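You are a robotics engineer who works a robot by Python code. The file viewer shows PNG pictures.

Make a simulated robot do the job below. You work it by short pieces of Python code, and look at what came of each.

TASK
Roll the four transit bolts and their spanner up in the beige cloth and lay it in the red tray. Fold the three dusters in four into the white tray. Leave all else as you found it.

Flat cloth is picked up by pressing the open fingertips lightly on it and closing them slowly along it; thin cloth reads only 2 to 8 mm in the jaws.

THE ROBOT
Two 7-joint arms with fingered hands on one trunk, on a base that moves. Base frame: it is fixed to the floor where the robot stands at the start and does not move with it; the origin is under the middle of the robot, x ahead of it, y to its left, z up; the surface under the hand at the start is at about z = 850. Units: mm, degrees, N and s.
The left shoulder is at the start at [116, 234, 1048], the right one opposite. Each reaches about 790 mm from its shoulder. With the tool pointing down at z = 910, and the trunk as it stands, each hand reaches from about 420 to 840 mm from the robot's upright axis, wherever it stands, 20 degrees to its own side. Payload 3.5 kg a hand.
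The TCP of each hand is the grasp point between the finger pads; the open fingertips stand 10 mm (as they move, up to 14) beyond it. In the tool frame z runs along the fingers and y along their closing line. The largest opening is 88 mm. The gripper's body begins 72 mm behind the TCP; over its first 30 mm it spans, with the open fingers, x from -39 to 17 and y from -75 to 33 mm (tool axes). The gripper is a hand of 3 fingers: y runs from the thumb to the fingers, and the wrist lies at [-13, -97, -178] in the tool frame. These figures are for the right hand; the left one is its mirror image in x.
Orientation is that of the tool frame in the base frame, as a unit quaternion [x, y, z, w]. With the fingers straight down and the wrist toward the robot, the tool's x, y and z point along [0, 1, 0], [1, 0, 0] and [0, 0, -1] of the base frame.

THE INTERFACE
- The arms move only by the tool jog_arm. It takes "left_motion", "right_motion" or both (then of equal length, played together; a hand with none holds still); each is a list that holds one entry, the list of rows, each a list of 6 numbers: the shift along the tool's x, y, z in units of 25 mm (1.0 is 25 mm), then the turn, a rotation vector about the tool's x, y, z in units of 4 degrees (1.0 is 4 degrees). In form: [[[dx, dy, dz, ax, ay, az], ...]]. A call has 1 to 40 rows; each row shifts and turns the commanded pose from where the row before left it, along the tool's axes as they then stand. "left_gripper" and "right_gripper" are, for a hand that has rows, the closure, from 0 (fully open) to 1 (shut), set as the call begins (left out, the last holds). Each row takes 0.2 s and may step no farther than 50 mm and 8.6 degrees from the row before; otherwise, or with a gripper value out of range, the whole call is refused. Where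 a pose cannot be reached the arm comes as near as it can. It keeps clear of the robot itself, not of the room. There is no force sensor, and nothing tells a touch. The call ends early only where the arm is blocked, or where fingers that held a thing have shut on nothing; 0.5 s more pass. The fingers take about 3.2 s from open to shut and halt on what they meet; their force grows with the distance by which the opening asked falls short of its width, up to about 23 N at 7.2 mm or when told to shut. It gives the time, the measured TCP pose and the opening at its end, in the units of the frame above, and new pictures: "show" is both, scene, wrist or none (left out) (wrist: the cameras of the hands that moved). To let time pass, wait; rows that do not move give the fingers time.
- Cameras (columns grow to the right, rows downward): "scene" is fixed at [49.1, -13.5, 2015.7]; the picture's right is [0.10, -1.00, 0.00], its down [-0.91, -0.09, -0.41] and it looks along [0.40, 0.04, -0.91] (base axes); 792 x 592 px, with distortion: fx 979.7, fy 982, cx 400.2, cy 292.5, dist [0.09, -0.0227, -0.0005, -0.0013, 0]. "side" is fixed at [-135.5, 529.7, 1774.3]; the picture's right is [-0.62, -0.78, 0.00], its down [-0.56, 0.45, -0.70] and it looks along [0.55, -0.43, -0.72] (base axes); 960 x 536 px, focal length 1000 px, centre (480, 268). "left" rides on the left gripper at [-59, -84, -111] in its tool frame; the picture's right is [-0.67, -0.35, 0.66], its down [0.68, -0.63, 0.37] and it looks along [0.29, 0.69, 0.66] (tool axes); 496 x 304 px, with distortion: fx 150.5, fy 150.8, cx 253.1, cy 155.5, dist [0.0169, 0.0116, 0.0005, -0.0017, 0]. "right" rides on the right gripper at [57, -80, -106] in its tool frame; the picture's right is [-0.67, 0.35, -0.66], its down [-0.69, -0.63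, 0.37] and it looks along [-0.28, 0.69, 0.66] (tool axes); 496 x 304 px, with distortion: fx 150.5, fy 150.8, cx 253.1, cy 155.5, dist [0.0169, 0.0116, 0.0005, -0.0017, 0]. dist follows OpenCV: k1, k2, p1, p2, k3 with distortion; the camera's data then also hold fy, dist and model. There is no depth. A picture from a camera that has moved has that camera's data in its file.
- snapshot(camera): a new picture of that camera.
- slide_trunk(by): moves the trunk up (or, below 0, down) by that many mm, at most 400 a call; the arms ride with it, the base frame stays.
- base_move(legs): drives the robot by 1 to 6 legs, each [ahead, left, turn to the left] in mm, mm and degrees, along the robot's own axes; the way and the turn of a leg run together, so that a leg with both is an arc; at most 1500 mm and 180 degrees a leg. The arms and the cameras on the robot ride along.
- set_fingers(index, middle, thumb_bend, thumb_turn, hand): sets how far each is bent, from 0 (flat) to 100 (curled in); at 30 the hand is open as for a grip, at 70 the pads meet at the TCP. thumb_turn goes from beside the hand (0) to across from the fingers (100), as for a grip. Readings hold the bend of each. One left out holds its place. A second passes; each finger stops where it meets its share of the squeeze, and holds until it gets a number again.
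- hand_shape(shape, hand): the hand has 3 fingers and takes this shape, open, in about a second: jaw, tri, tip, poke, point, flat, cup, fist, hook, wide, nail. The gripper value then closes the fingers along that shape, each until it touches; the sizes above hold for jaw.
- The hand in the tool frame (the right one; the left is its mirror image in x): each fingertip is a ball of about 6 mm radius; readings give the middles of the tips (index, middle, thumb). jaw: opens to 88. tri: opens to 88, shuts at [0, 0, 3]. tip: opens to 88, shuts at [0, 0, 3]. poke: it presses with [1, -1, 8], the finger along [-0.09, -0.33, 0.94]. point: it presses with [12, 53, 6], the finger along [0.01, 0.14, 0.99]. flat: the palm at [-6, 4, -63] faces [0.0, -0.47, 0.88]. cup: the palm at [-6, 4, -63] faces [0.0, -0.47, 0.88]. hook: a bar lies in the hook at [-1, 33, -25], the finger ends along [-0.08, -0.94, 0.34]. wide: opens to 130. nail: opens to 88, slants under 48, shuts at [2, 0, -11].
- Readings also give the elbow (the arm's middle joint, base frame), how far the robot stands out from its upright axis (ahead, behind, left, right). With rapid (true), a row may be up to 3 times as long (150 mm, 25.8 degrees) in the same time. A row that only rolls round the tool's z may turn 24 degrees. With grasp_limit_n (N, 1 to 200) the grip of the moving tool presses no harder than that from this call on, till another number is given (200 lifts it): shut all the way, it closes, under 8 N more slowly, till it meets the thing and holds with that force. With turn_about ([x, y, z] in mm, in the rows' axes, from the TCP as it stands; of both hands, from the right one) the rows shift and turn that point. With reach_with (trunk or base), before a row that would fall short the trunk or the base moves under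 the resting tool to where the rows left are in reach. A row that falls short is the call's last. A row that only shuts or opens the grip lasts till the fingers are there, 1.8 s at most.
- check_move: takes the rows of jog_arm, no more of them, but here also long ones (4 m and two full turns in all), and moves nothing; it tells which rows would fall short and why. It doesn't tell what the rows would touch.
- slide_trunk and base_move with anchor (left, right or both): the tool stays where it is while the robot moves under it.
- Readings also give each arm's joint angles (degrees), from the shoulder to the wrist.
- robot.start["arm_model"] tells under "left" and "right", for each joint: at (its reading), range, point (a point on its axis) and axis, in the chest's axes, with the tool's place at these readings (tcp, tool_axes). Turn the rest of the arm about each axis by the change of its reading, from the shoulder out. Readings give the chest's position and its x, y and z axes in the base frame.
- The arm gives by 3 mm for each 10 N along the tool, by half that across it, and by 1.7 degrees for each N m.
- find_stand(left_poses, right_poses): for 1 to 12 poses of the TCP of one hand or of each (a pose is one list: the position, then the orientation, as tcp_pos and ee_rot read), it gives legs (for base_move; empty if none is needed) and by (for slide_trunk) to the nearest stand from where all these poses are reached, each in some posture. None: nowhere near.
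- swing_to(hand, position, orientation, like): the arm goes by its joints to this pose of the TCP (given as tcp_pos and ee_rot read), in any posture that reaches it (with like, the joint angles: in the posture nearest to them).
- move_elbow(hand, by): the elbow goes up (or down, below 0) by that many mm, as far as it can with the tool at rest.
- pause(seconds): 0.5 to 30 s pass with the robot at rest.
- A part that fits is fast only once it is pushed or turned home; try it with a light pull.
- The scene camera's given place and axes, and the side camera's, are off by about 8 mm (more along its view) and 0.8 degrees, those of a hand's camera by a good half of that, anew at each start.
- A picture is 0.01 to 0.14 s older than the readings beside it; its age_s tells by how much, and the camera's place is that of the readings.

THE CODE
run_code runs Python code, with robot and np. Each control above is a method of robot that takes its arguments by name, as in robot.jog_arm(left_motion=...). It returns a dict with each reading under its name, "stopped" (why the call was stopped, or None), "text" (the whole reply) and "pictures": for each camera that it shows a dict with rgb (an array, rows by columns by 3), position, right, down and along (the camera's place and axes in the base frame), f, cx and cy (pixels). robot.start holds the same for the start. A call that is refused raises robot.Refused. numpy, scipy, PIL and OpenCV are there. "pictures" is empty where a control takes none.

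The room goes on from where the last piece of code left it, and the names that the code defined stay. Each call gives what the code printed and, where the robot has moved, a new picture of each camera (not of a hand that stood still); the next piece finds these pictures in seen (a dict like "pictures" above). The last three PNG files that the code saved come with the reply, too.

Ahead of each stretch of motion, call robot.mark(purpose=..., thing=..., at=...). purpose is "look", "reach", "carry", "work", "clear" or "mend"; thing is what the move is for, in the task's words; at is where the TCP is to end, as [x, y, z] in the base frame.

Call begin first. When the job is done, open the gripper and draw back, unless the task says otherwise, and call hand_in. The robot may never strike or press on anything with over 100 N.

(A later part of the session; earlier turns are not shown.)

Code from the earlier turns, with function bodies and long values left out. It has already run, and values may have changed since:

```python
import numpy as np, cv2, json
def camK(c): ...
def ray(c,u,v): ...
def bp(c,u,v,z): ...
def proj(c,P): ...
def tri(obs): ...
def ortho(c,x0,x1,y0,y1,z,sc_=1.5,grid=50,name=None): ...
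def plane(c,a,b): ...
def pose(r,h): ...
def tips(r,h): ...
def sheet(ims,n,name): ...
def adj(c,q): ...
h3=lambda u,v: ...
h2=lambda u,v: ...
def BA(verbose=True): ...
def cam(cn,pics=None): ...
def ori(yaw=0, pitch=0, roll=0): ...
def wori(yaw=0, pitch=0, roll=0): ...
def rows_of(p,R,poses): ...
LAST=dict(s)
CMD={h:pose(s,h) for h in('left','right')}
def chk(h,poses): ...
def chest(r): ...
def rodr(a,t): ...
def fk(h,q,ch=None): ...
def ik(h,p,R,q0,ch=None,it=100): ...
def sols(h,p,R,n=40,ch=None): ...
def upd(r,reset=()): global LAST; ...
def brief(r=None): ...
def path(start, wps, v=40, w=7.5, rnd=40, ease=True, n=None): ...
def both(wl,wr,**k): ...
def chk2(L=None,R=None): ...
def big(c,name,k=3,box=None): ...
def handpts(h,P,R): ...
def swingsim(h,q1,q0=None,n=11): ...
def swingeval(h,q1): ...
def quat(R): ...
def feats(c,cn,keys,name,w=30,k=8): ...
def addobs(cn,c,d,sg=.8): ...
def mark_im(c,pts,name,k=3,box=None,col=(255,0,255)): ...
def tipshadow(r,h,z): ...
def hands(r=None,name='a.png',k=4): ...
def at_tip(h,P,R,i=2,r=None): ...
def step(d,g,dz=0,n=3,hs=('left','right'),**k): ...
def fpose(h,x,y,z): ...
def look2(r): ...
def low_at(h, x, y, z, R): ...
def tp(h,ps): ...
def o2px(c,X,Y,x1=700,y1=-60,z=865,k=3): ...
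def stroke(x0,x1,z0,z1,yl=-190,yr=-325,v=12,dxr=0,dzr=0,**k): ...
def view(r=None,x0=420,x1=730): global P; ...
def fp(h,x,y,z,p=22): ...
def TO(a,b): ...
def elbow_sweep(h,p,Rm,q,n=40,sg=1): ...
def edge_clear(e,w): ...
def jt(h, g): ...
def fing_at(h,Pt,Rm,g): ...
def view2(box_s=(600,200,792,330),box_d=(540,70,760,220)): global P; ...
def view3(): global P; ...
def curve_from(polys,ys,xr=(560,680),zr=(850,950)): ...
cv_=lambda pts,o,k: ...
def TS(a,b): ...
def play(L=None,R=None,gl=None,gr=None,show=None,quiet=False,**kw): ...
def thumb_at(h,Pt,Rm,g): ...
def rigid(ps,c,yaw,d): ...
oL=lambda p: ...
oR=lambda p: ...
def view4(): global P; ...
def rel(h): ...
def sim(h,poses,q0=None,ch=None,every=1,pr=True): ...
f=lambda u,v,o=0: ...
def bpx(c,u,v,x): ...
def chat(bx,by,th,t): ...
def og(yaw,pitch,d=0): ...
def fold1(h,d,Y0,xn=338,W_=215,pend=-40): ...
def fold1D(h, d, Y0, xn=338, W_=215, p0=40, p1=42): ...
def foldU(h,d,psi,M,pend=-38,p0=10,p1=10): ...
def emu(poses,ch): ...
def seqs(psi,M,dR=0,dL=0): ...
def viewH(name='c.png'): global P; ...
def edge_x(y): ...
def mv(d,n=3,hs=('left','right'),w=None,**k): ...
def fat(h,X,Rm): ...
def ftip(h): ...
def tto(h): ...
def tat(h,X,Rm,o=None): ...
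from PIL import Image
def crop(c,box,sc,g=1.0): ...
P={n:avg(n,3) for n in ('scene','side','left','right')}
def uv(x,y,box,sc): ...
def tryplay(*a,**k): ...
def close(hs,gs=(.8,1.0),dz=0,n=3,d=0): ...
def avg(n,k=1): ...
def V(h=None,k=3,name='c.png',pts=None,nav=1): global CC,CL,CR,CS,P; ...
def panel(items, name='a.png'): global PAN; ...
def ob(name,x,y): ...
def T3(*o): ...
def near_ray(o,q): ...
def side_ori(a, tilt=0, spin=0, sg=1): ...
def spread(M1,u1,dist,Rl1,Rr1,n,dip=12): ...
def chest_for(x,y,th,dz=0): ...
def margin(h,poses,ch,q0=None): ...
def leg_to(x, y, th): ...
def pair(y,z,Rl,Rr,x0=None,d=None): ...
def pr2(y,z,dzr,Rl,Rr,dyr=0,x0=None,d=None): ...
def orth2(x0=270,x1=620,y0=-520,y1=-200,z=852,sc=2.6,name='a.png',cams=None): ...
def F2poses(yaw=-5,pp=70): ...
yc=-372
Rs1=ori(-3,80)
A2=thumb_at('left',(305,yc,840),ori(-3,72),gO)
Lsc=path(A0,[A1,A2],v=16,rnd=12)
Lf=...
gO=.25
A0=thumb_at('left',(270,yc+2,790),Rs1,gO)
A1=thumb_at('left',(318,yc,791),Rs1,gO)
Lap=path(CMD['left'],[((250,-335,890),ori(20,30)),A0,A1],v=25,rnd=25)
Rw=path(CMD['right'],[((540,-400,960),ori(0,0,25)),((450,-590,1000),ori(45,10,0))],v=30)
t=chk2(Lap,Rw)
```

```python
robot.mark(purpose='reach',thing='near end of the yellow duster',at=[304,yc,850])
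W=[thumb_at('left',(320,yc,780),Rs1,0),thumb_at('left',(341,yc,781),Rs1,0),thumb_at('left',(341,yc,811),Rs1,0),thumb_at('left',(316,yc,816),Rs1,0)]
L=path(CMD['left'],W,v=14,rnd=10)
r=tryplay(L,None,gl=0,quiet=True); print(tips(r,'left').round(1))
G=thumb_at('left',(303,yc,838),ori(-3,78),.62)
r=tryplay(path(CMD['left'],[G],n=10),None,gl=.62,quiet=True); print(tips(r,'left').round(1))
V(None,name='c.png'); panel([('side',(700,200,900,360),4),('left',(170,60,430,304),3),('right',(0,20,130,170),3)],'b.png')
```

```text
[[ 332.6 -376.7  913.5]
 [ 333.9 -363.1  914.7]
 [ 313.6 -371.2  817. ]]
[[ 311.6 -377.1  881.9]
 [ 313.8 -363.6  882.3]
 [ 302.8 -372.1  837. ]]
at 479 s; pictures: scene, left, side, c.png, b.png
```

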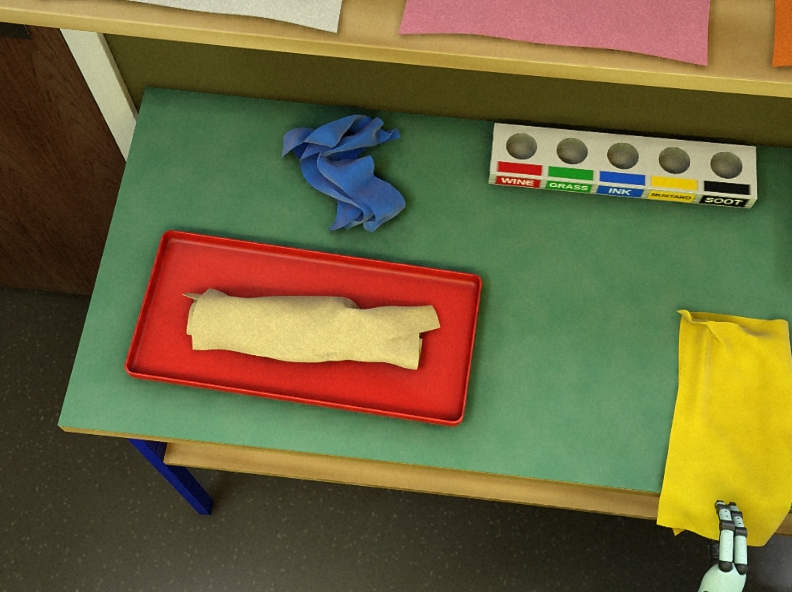

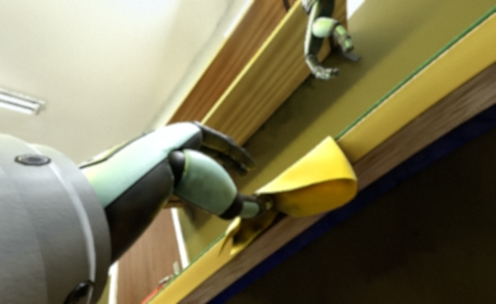

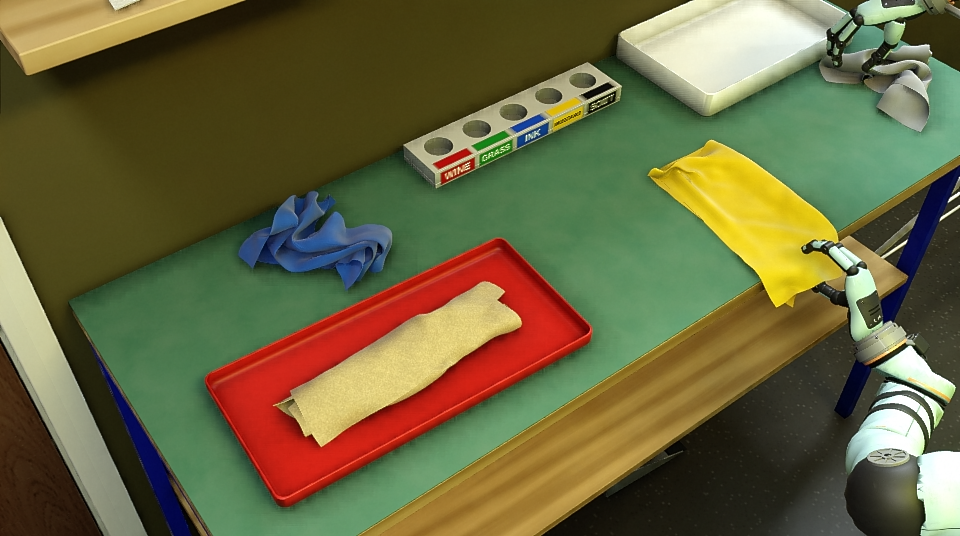

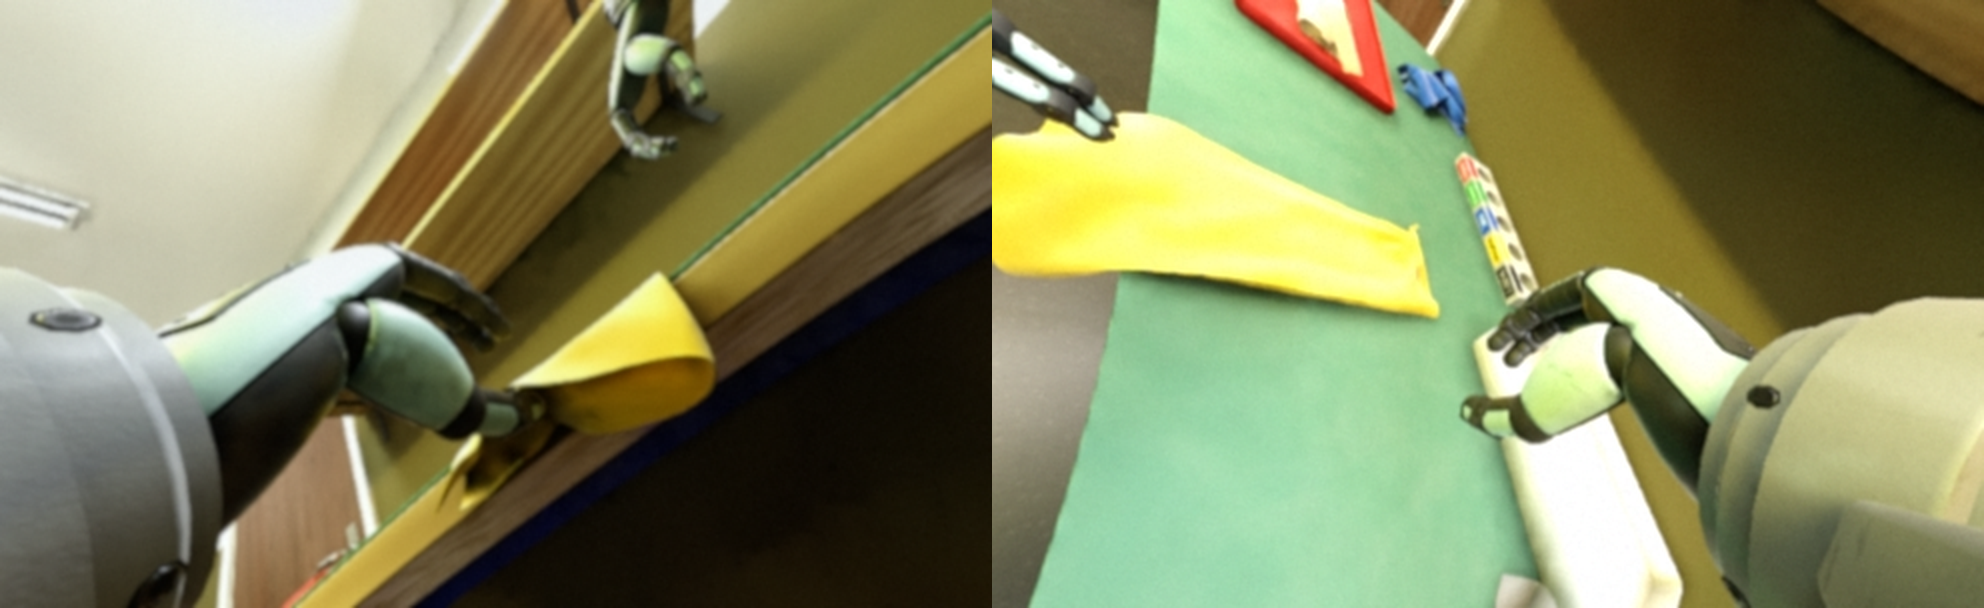

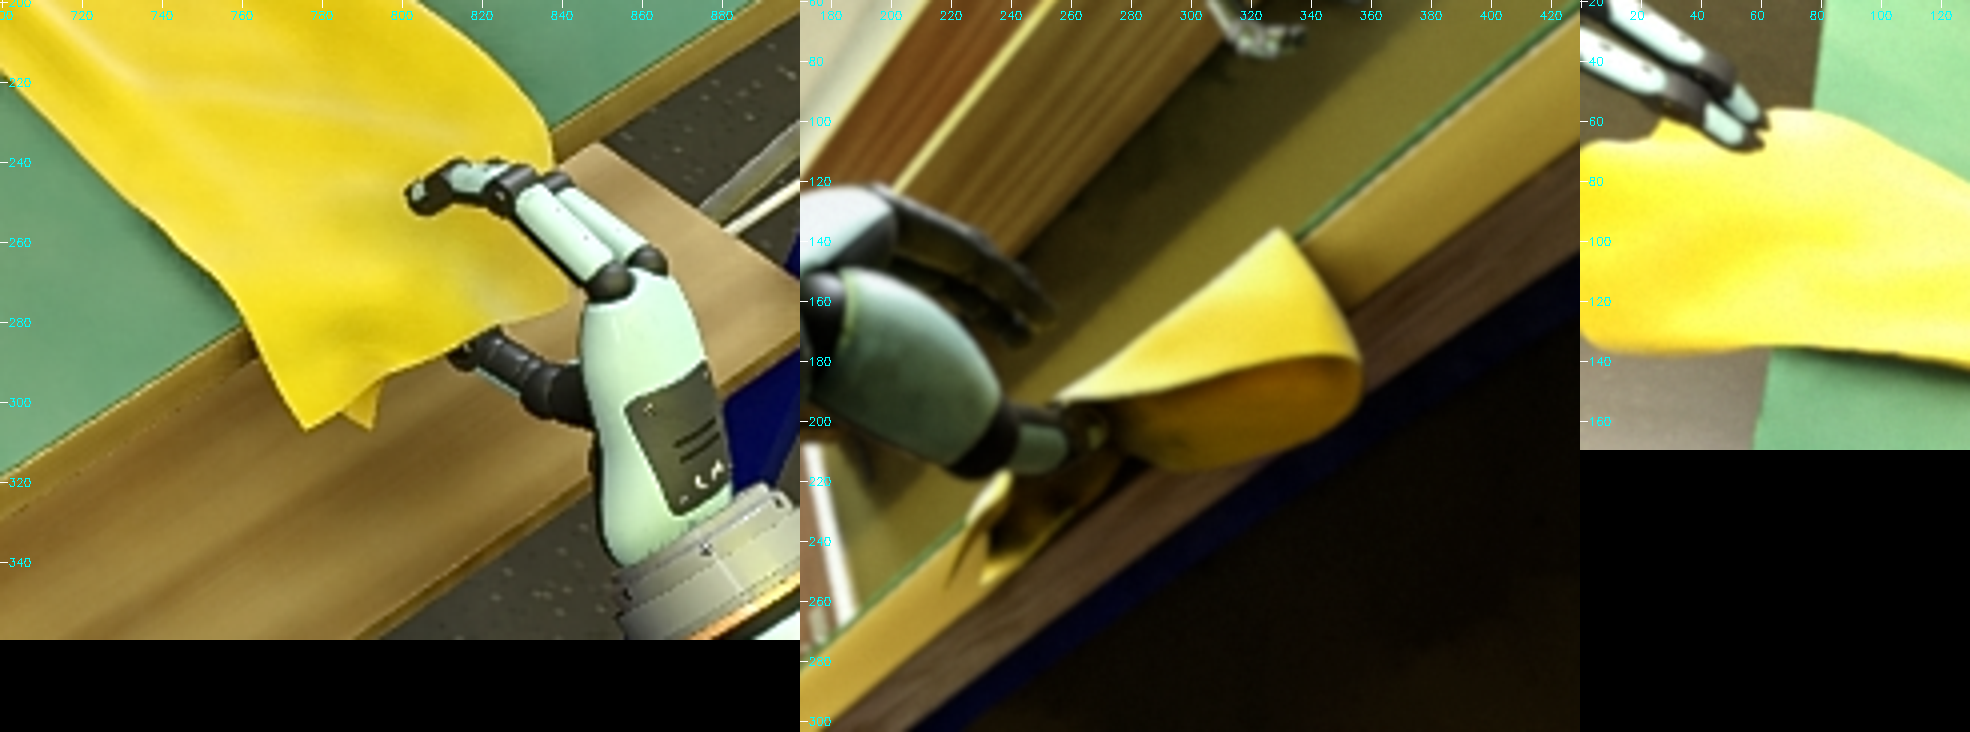

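```python
c=avg('left',6); Image.fromarray(crop(c,(200,150,370,280),9,2.0)).save('a.png')
print(CL['position'])
for uvv in ((282,212),(298,216),(330,208),(262,232),(234,254),(258,193)):
    print(uvv,[bpx(CL,*uvv,x).round().tolist() for x in (295,305,315,325)])
print(proj(CL,tips(LAST,'left')).round())
```

```text
[ 179.  -425.   800.5]
(282, 212) [[295.0, -384.0, 822.0], [305.0, -380.0, 824.0], [315.0, -377.0, 826.0], [325.0, -373.0, 828.0]]
(298, 216) [[295.0, -392.0, 814.0], [305.0, -390.0, 815.0], [315.0, -387.0, 816.0], [325.0, -384.0, 817.0]]
(330, 208) [[295.0, -413.0, 806.0], [305.0, -412.0, 807.0], [315.0, -411.0, 807.0], [325.0, -410.0, 808.0]]
(262, 232) [[295.0, -361.0, 820.0], [305.0, -355.0, 822.0], [315.0, -350.0, 823.0], [325.0, -344.0, 825.0]]
(234, 254) [[295.0, -328.0, 820.0], [305.0, -320.0, 822.0], [315.0, -311.0, 823.0], [325.0, -303.0, 825.0]]
(258, 193) [[295.0, -375.0, 847.0], [305.0, -371.0, 850.0], [315.0, -366.0, 854.0], [325.0, -362.0, 858.0]]
[[251. 166.]
 [243. 174.]
 [266. 204.]]
at 479 s; pictures: a.png
```

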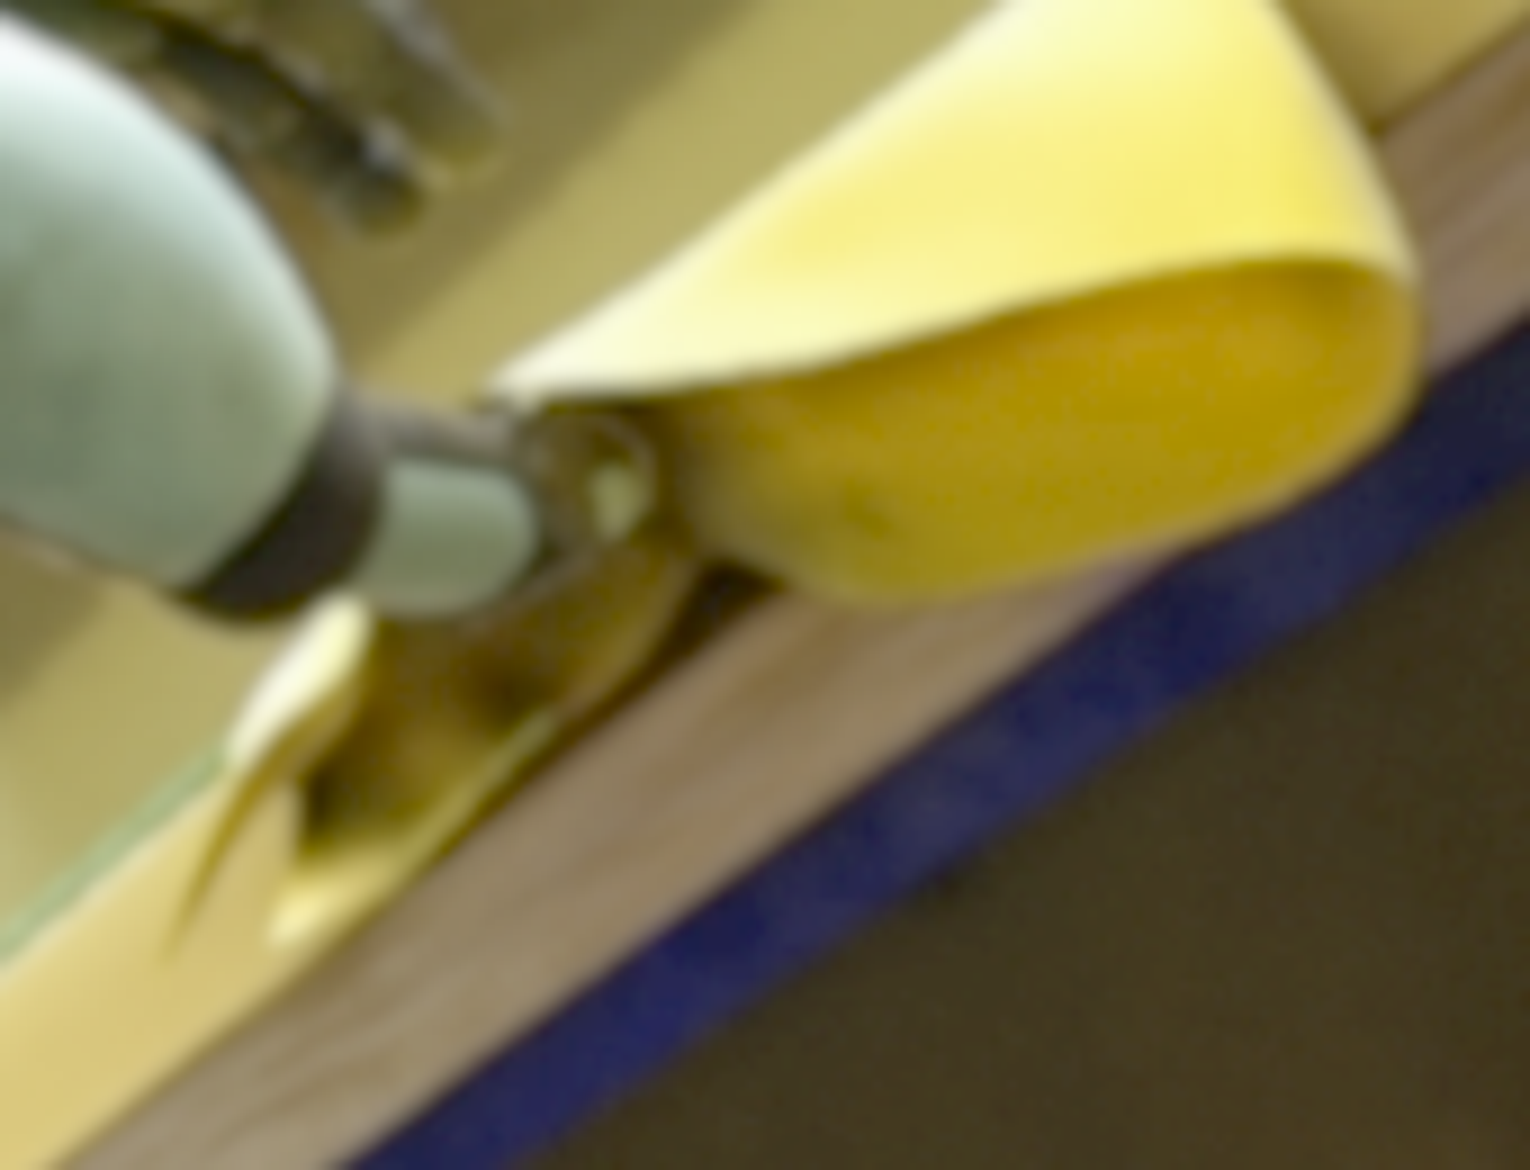

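```python
robot.mark(purpose='mend',thing='near end of the yellow duster',at=[305,yc,830])
Rs2=ori(-3,88)
W=[thumb_at('left',(292,yc,812),Rs1,.15),thumb_at('left',(296,yc,786),Rs2,.15)]
r=tryplay(path(CMD['left'],W,n=8),None,gl=.15,quiet=True); print(tips(r,'left').round(1))
V(False,nav=3); Image.fromarray(crop(P['left'],(180,90,370,280),6,1.7)).save('a.png'); panel([('side',(720,210,860,340),6),('right',(0,30,100,170),6)],'b.png')
```

```text
[[ 300.2 -377.5  873. ]
 [ 300.4 -363.5  872.7]
 [ 296.3 -371.7  785.3]]
at 481 s; pictures: scene, left, side, a.png, b.png
```

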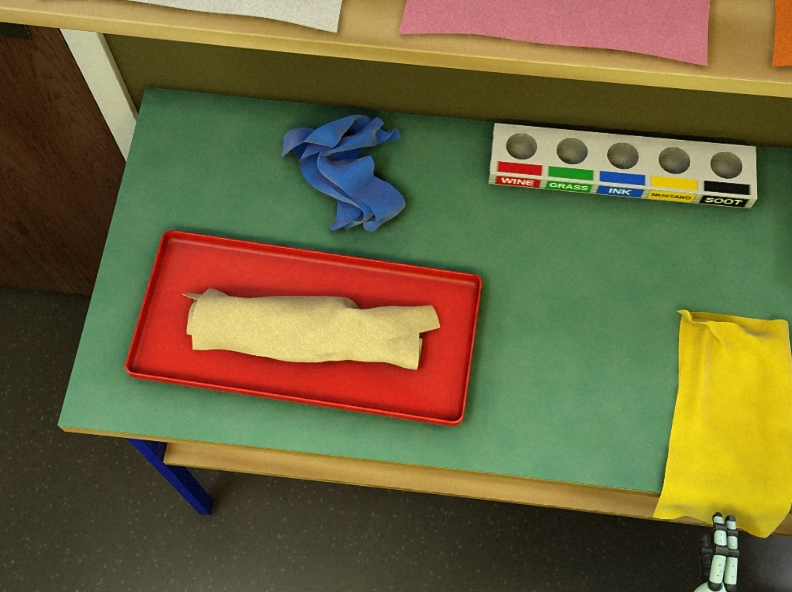

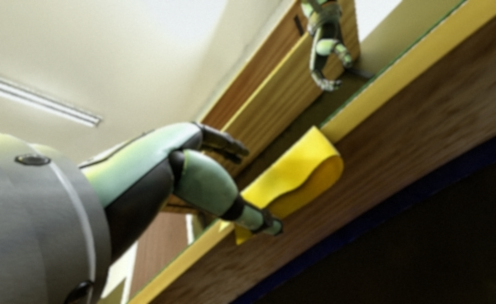

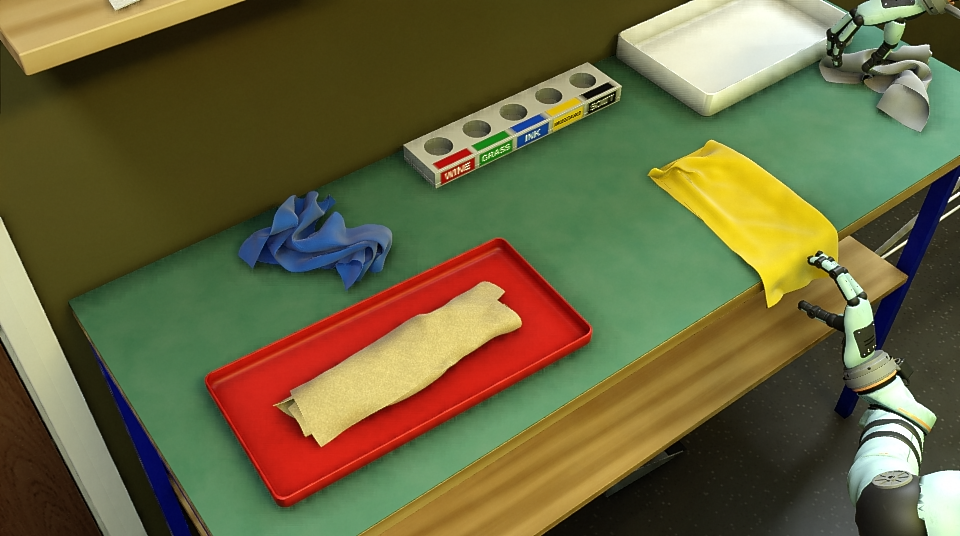

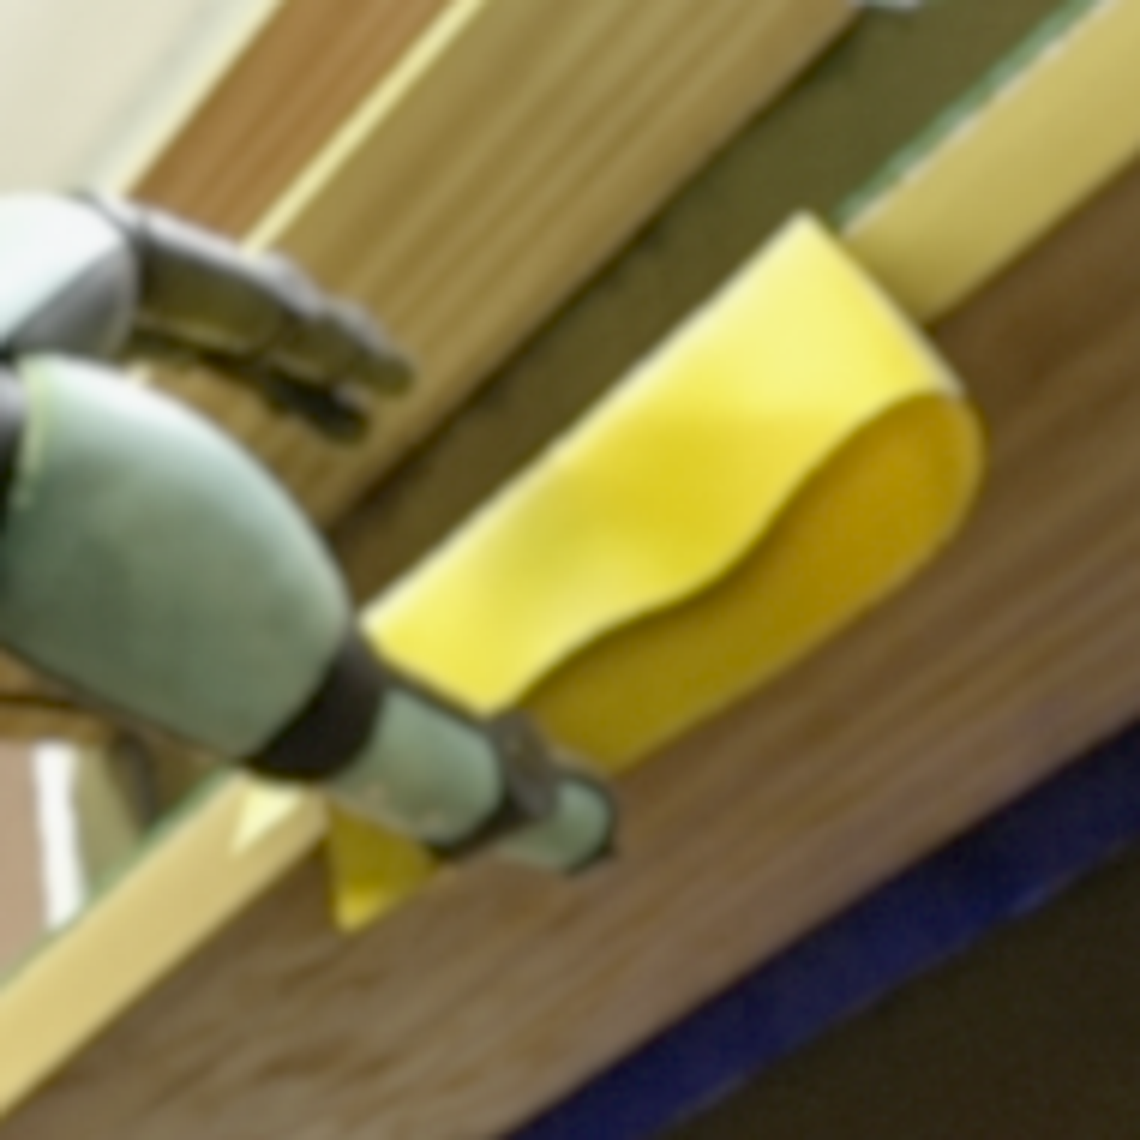

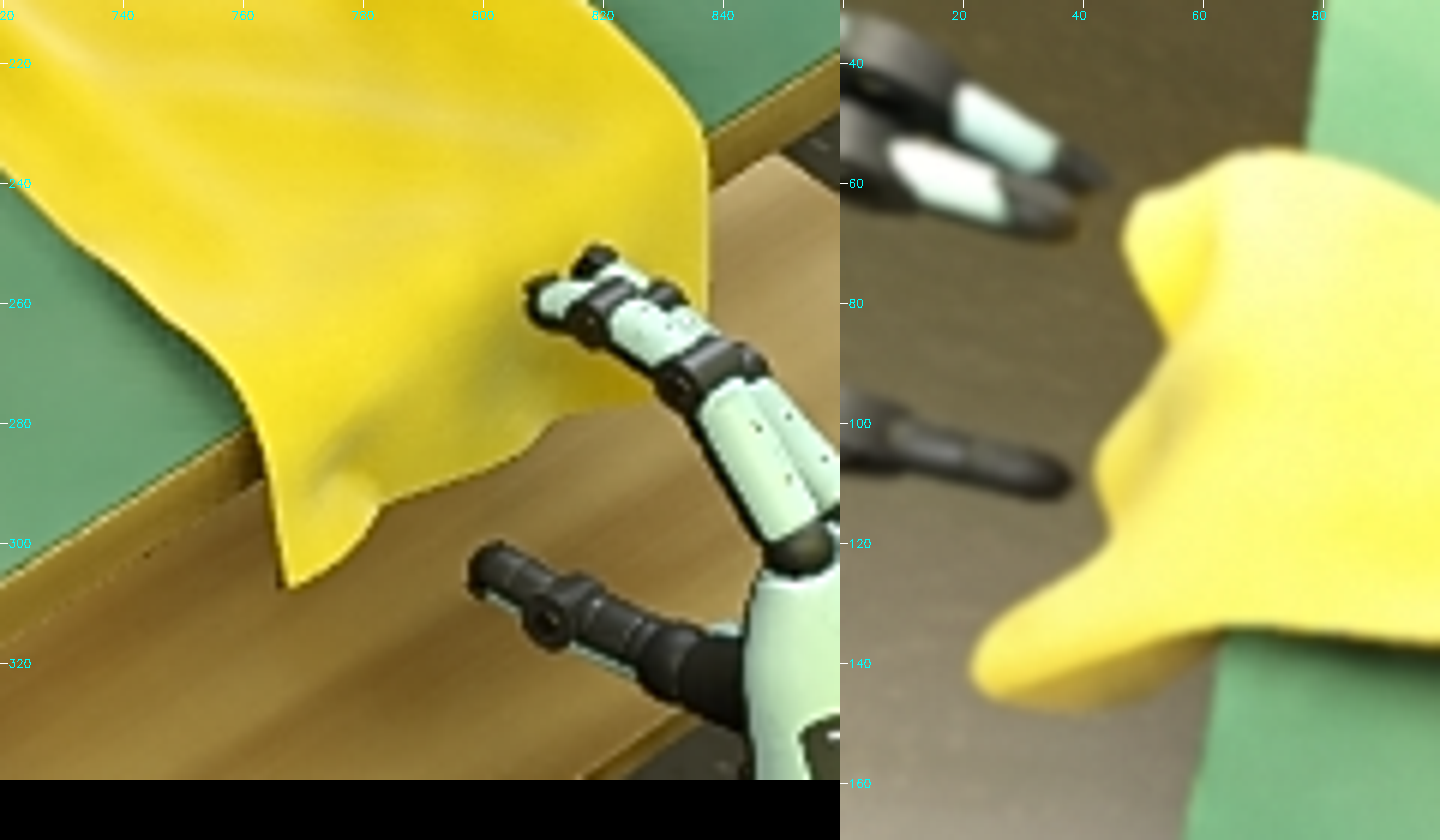

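```python
Rs3=ori(-3,108); g3=.32
W=[thumb_at('left',(305,yc,780),Rs3,g3),thumb_at('left',(340,yc,783),Rs3,g3),thumb_at('left',(339,yc,812),Rs3,g3),thumb_at('left',(316,yc,817),Rs3,g3),thumb_at('left',(310,yc,838),ori(-3,100),g3)]
L=path(CMD['left'],W,v=13,w=6,rnd=9)
t=chk2(L); print(len(L),t[:400]); print([ (p+R_@jt('left',g3)[0]).round().tolist() for p,R_ in L[::2]])
if 'every row' in t:
    r=tryplay(L,None,gl=g3); print(tips(r,'left').round(1))
    V(False,nav=3); Image.fromarray(crop(P['left'],(180,90,370,280),6,1.7)).save('a.png'); panel([('side',(720,210,860,340),6),('right',(0,30,100,170),6)],'b.png')
```

```text
14 left hand would fall short: row 5, 7 (row 5: joint 7 at its end (1 is at the shoulder); short by 7.0 mm and 0.0 degrees; another posture of the arm reaches the last pose; with reach_with the robot looks for a place from which the rows are in reach)
[[297.0, -377.0, 863.0], [288.0, -376.0, 854.0], [295.0, -376.0, 850.0], [316.0, -376.0, 854.0], [317.0, -376.0, 876.0], [298.0, -376.0, 886.0], [297.0, -376.0, 905.0]]
at 481 s; pictures: scene, side
```

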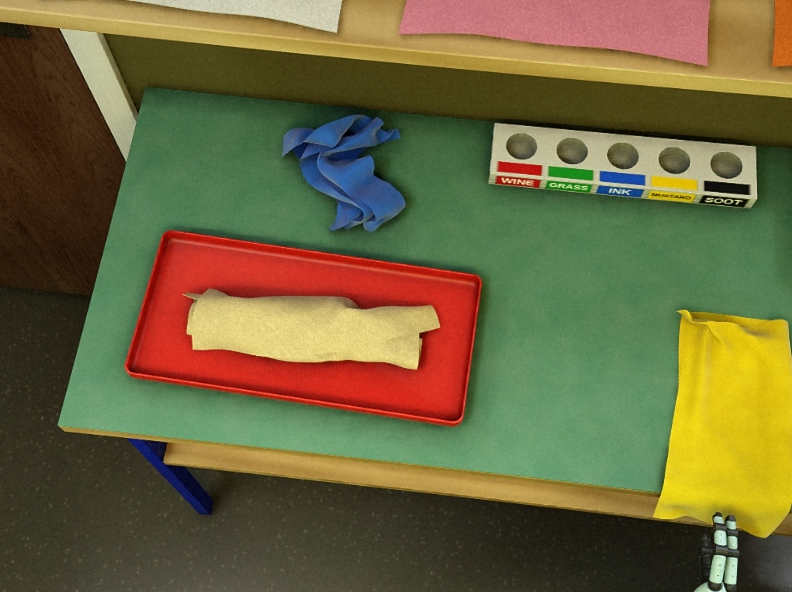

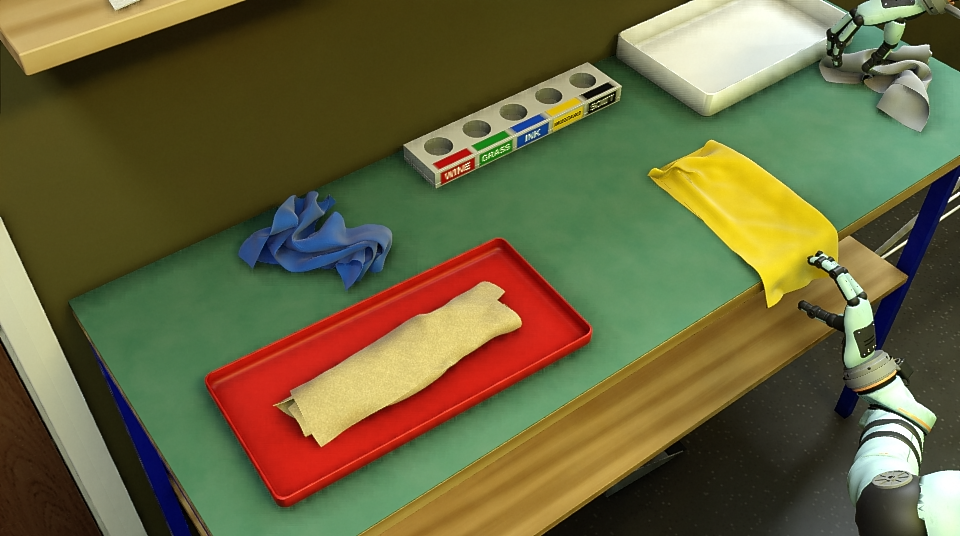

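```python
print(LAST['left_joint angles'])
g3=.27
def hookpath(h,yaw,pt,roll=0):
    Rs3=ori(yaw,pt,roll)
    W=[thumb_at(h,(305,yc,780),Rs3,g3),thumb_at(h,(340,yc,783),Rs3,g3),thumb_at(h,(339,yc,812),Rs3,g3),thumb_at(h,(316,yc,817),Rs3,g3),thumb_at(h,(310,yc,838),ori(yaw,pt-6,roll),g3)]
    return path(CMD[h],W,v=13,w=6,rnd=9)
for a in ((-15,108,0),(-3,108,12),(-3,108,-12),(-3,102,0),(8,108,0)):
    L=hookpath('left',*a); print(a,chk2(L)[:130])
```

```text
[75.9, 21.9, -103.3, 95.1, -43.1, -106.6, 160.1]
(-15, 108, 0) left hand would fall short: row 4, 5, 6 (row 4: joint 7 at its end (1 is at the shoulder); short by 3.0 mm and 5.0 degrees; anothe
(-3, 108, 12) every row is in reach
(-3, 108, -12) left hand would fall short: row 4, 5, 6, 7 (row 4: joint 7 at its end (1 is at the shoulder); short by 3.0 mm and 4.0 degrees; ano
(-3, 102, 0) every row is in reach
(8, 108, 0) every row is in reach
at 481 s; pictures: scene, side
```

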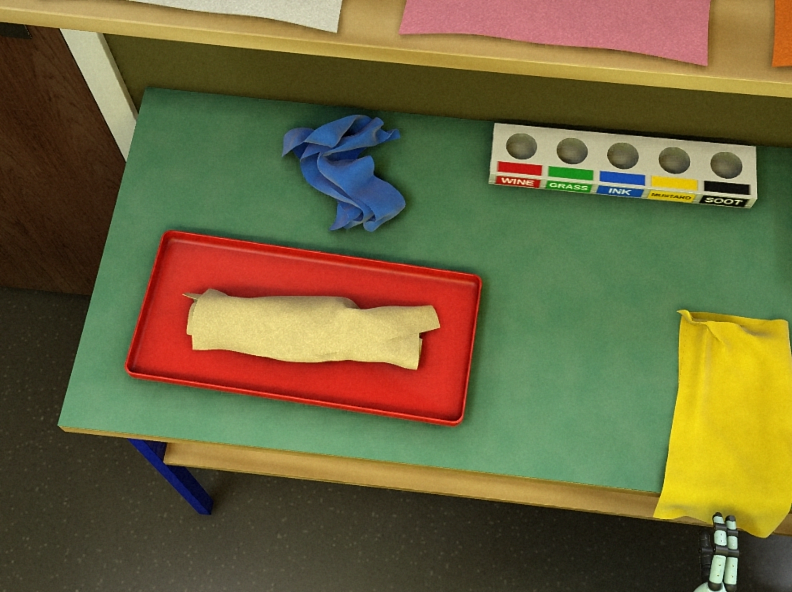

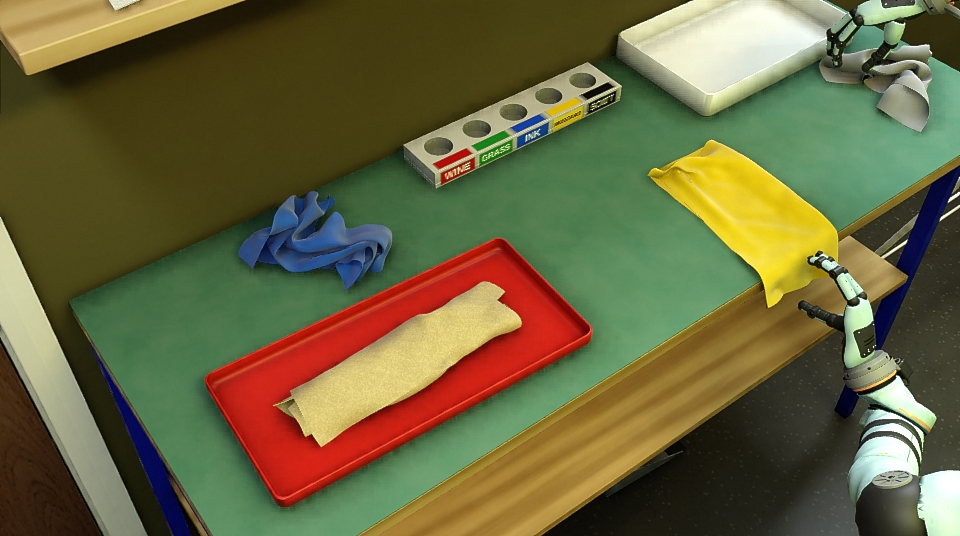

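```python
L=hookpath('left',5,108,6); t=chk2(L); print(t[:200])
if 'every row' in t:
    r=tryplay(L,None,gl=g3); print(tips(r,'left').round(1))
    V(False,nav=3); Image.fromarray(crop(P['left'],(180,90,390,290),6,1.7)).save('a.png'); panel([('side',(720,210,860,340),6),('right',(0,30,100,170),6)],'b.png')
```

```text
every row is in reach
t 484.3 stopped None base [-161.1, -551.4, 34.6] chest [-115.1, -522.9, 1043.8]
  left [ 299.9 -377.   874.5] err [-0.1 -0.3 -0.1] 0.1 w 62.9 q [75, 18, -98, 89, -51, -112, 154] el [7.0, -149.0, 881.0]
  right [ 449.3 -588.2  999.9] err [-0.7  1.8 -0.1] 0.4 w 29.1 q [95, 122, -70, 126, 109, -52, 38] el [206.0, -928.0, 1152.0]
[[ 296.5 -387.2  912.1]
 [ 294.4 -372.3  912.3]
 [ 309.4 -373.1  836.4]]
at 484 s; pictures: scene, left, side, a.png, b.png
```

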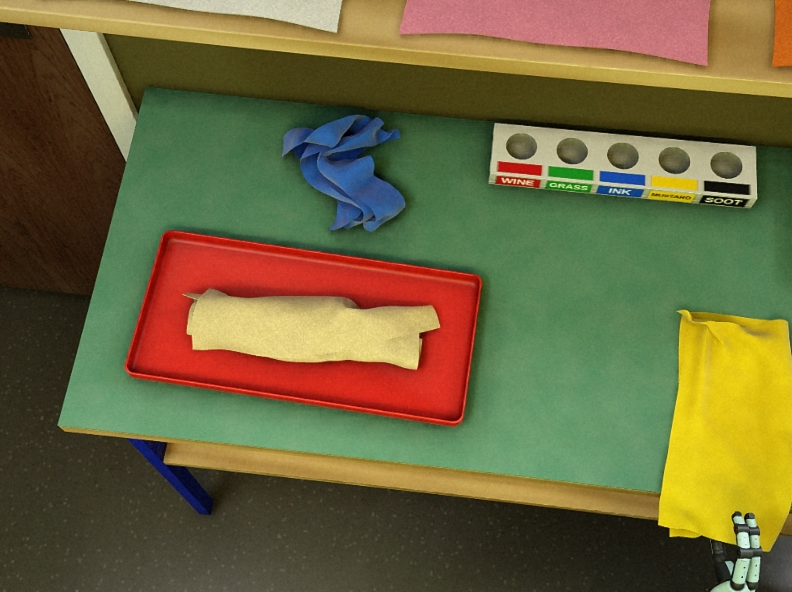

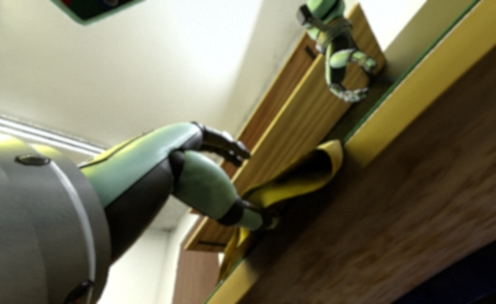

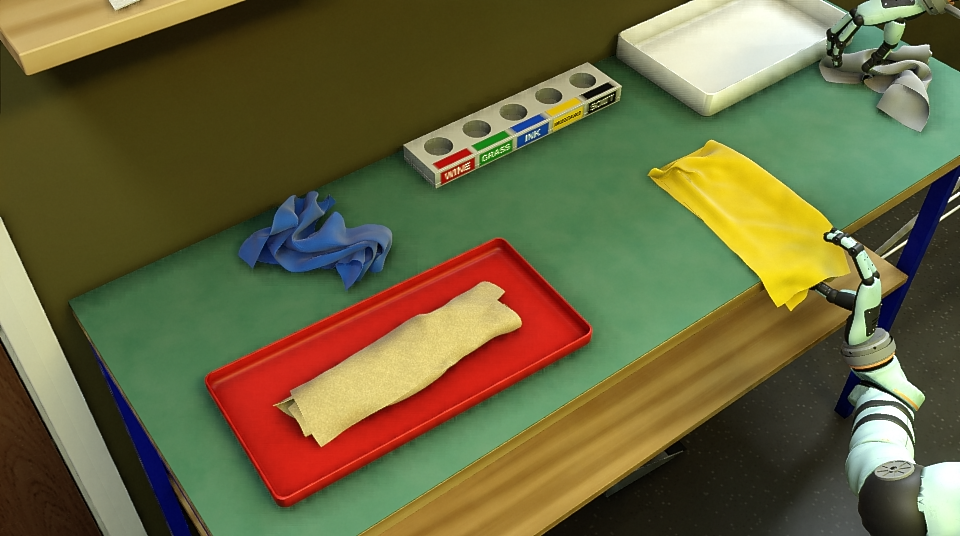

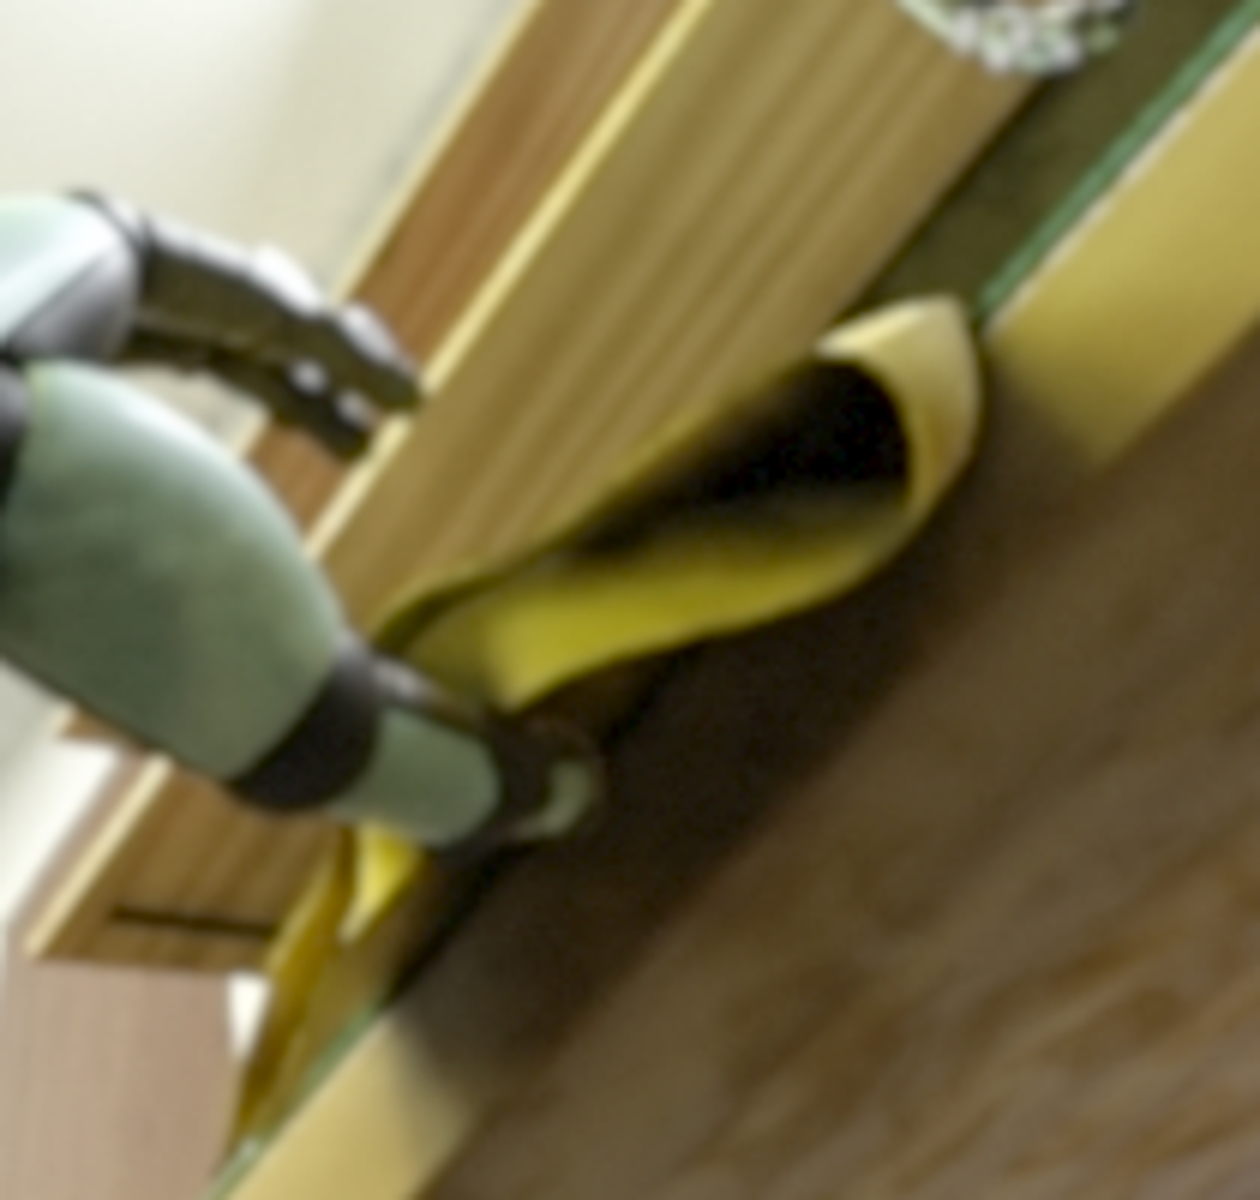

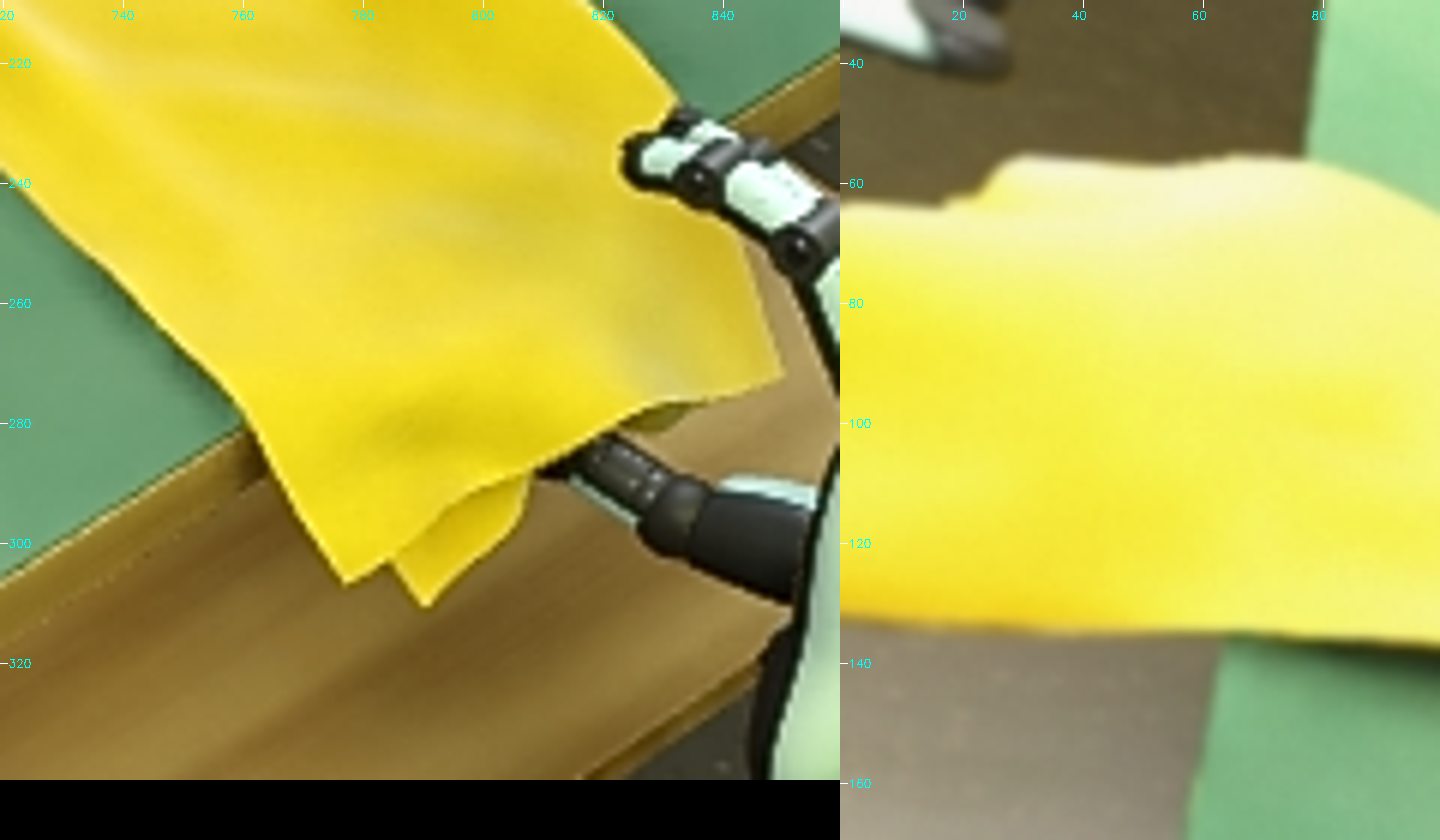

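```python
Rq=CMD['left'][1]
for g,pt,z in ((.52,100,840),(.77,96,841),(1.0,92,842)):
    G=thumb_at('left',(311,yc,z),ori(3,pt,4),g)
    r=tryplay(path(CMD['left'],[G],n=3,ease=False),None,gl=g,quiet=True); print(tips(r,'left').round(1).tolist(),r['left_gripper_width'])
V(False,nav=2); Image.fromarray(crop(P['left'],(180,90,390,290),5,1.7)).save('a.png'); panel([('side',(720,210,860,340),6)],'b.png')
```

```text
[[303.3, -381.3, 892.3], [303.0, -367.7, 893.3], [310.4, -372.5, 841.7]] 40.0
[[307.3, -378.9, 866.2], [306.5, -365.3, 872.5], [308.5, -373.2, 845.7]] 21.6
[[312.0, -378.6, 853.1], [309.9, -364.0, 852.0], [311.7, -371.9, 839.8]] 0.0
at 489 s; pictures: scene, left, side, a.png, b.png
```

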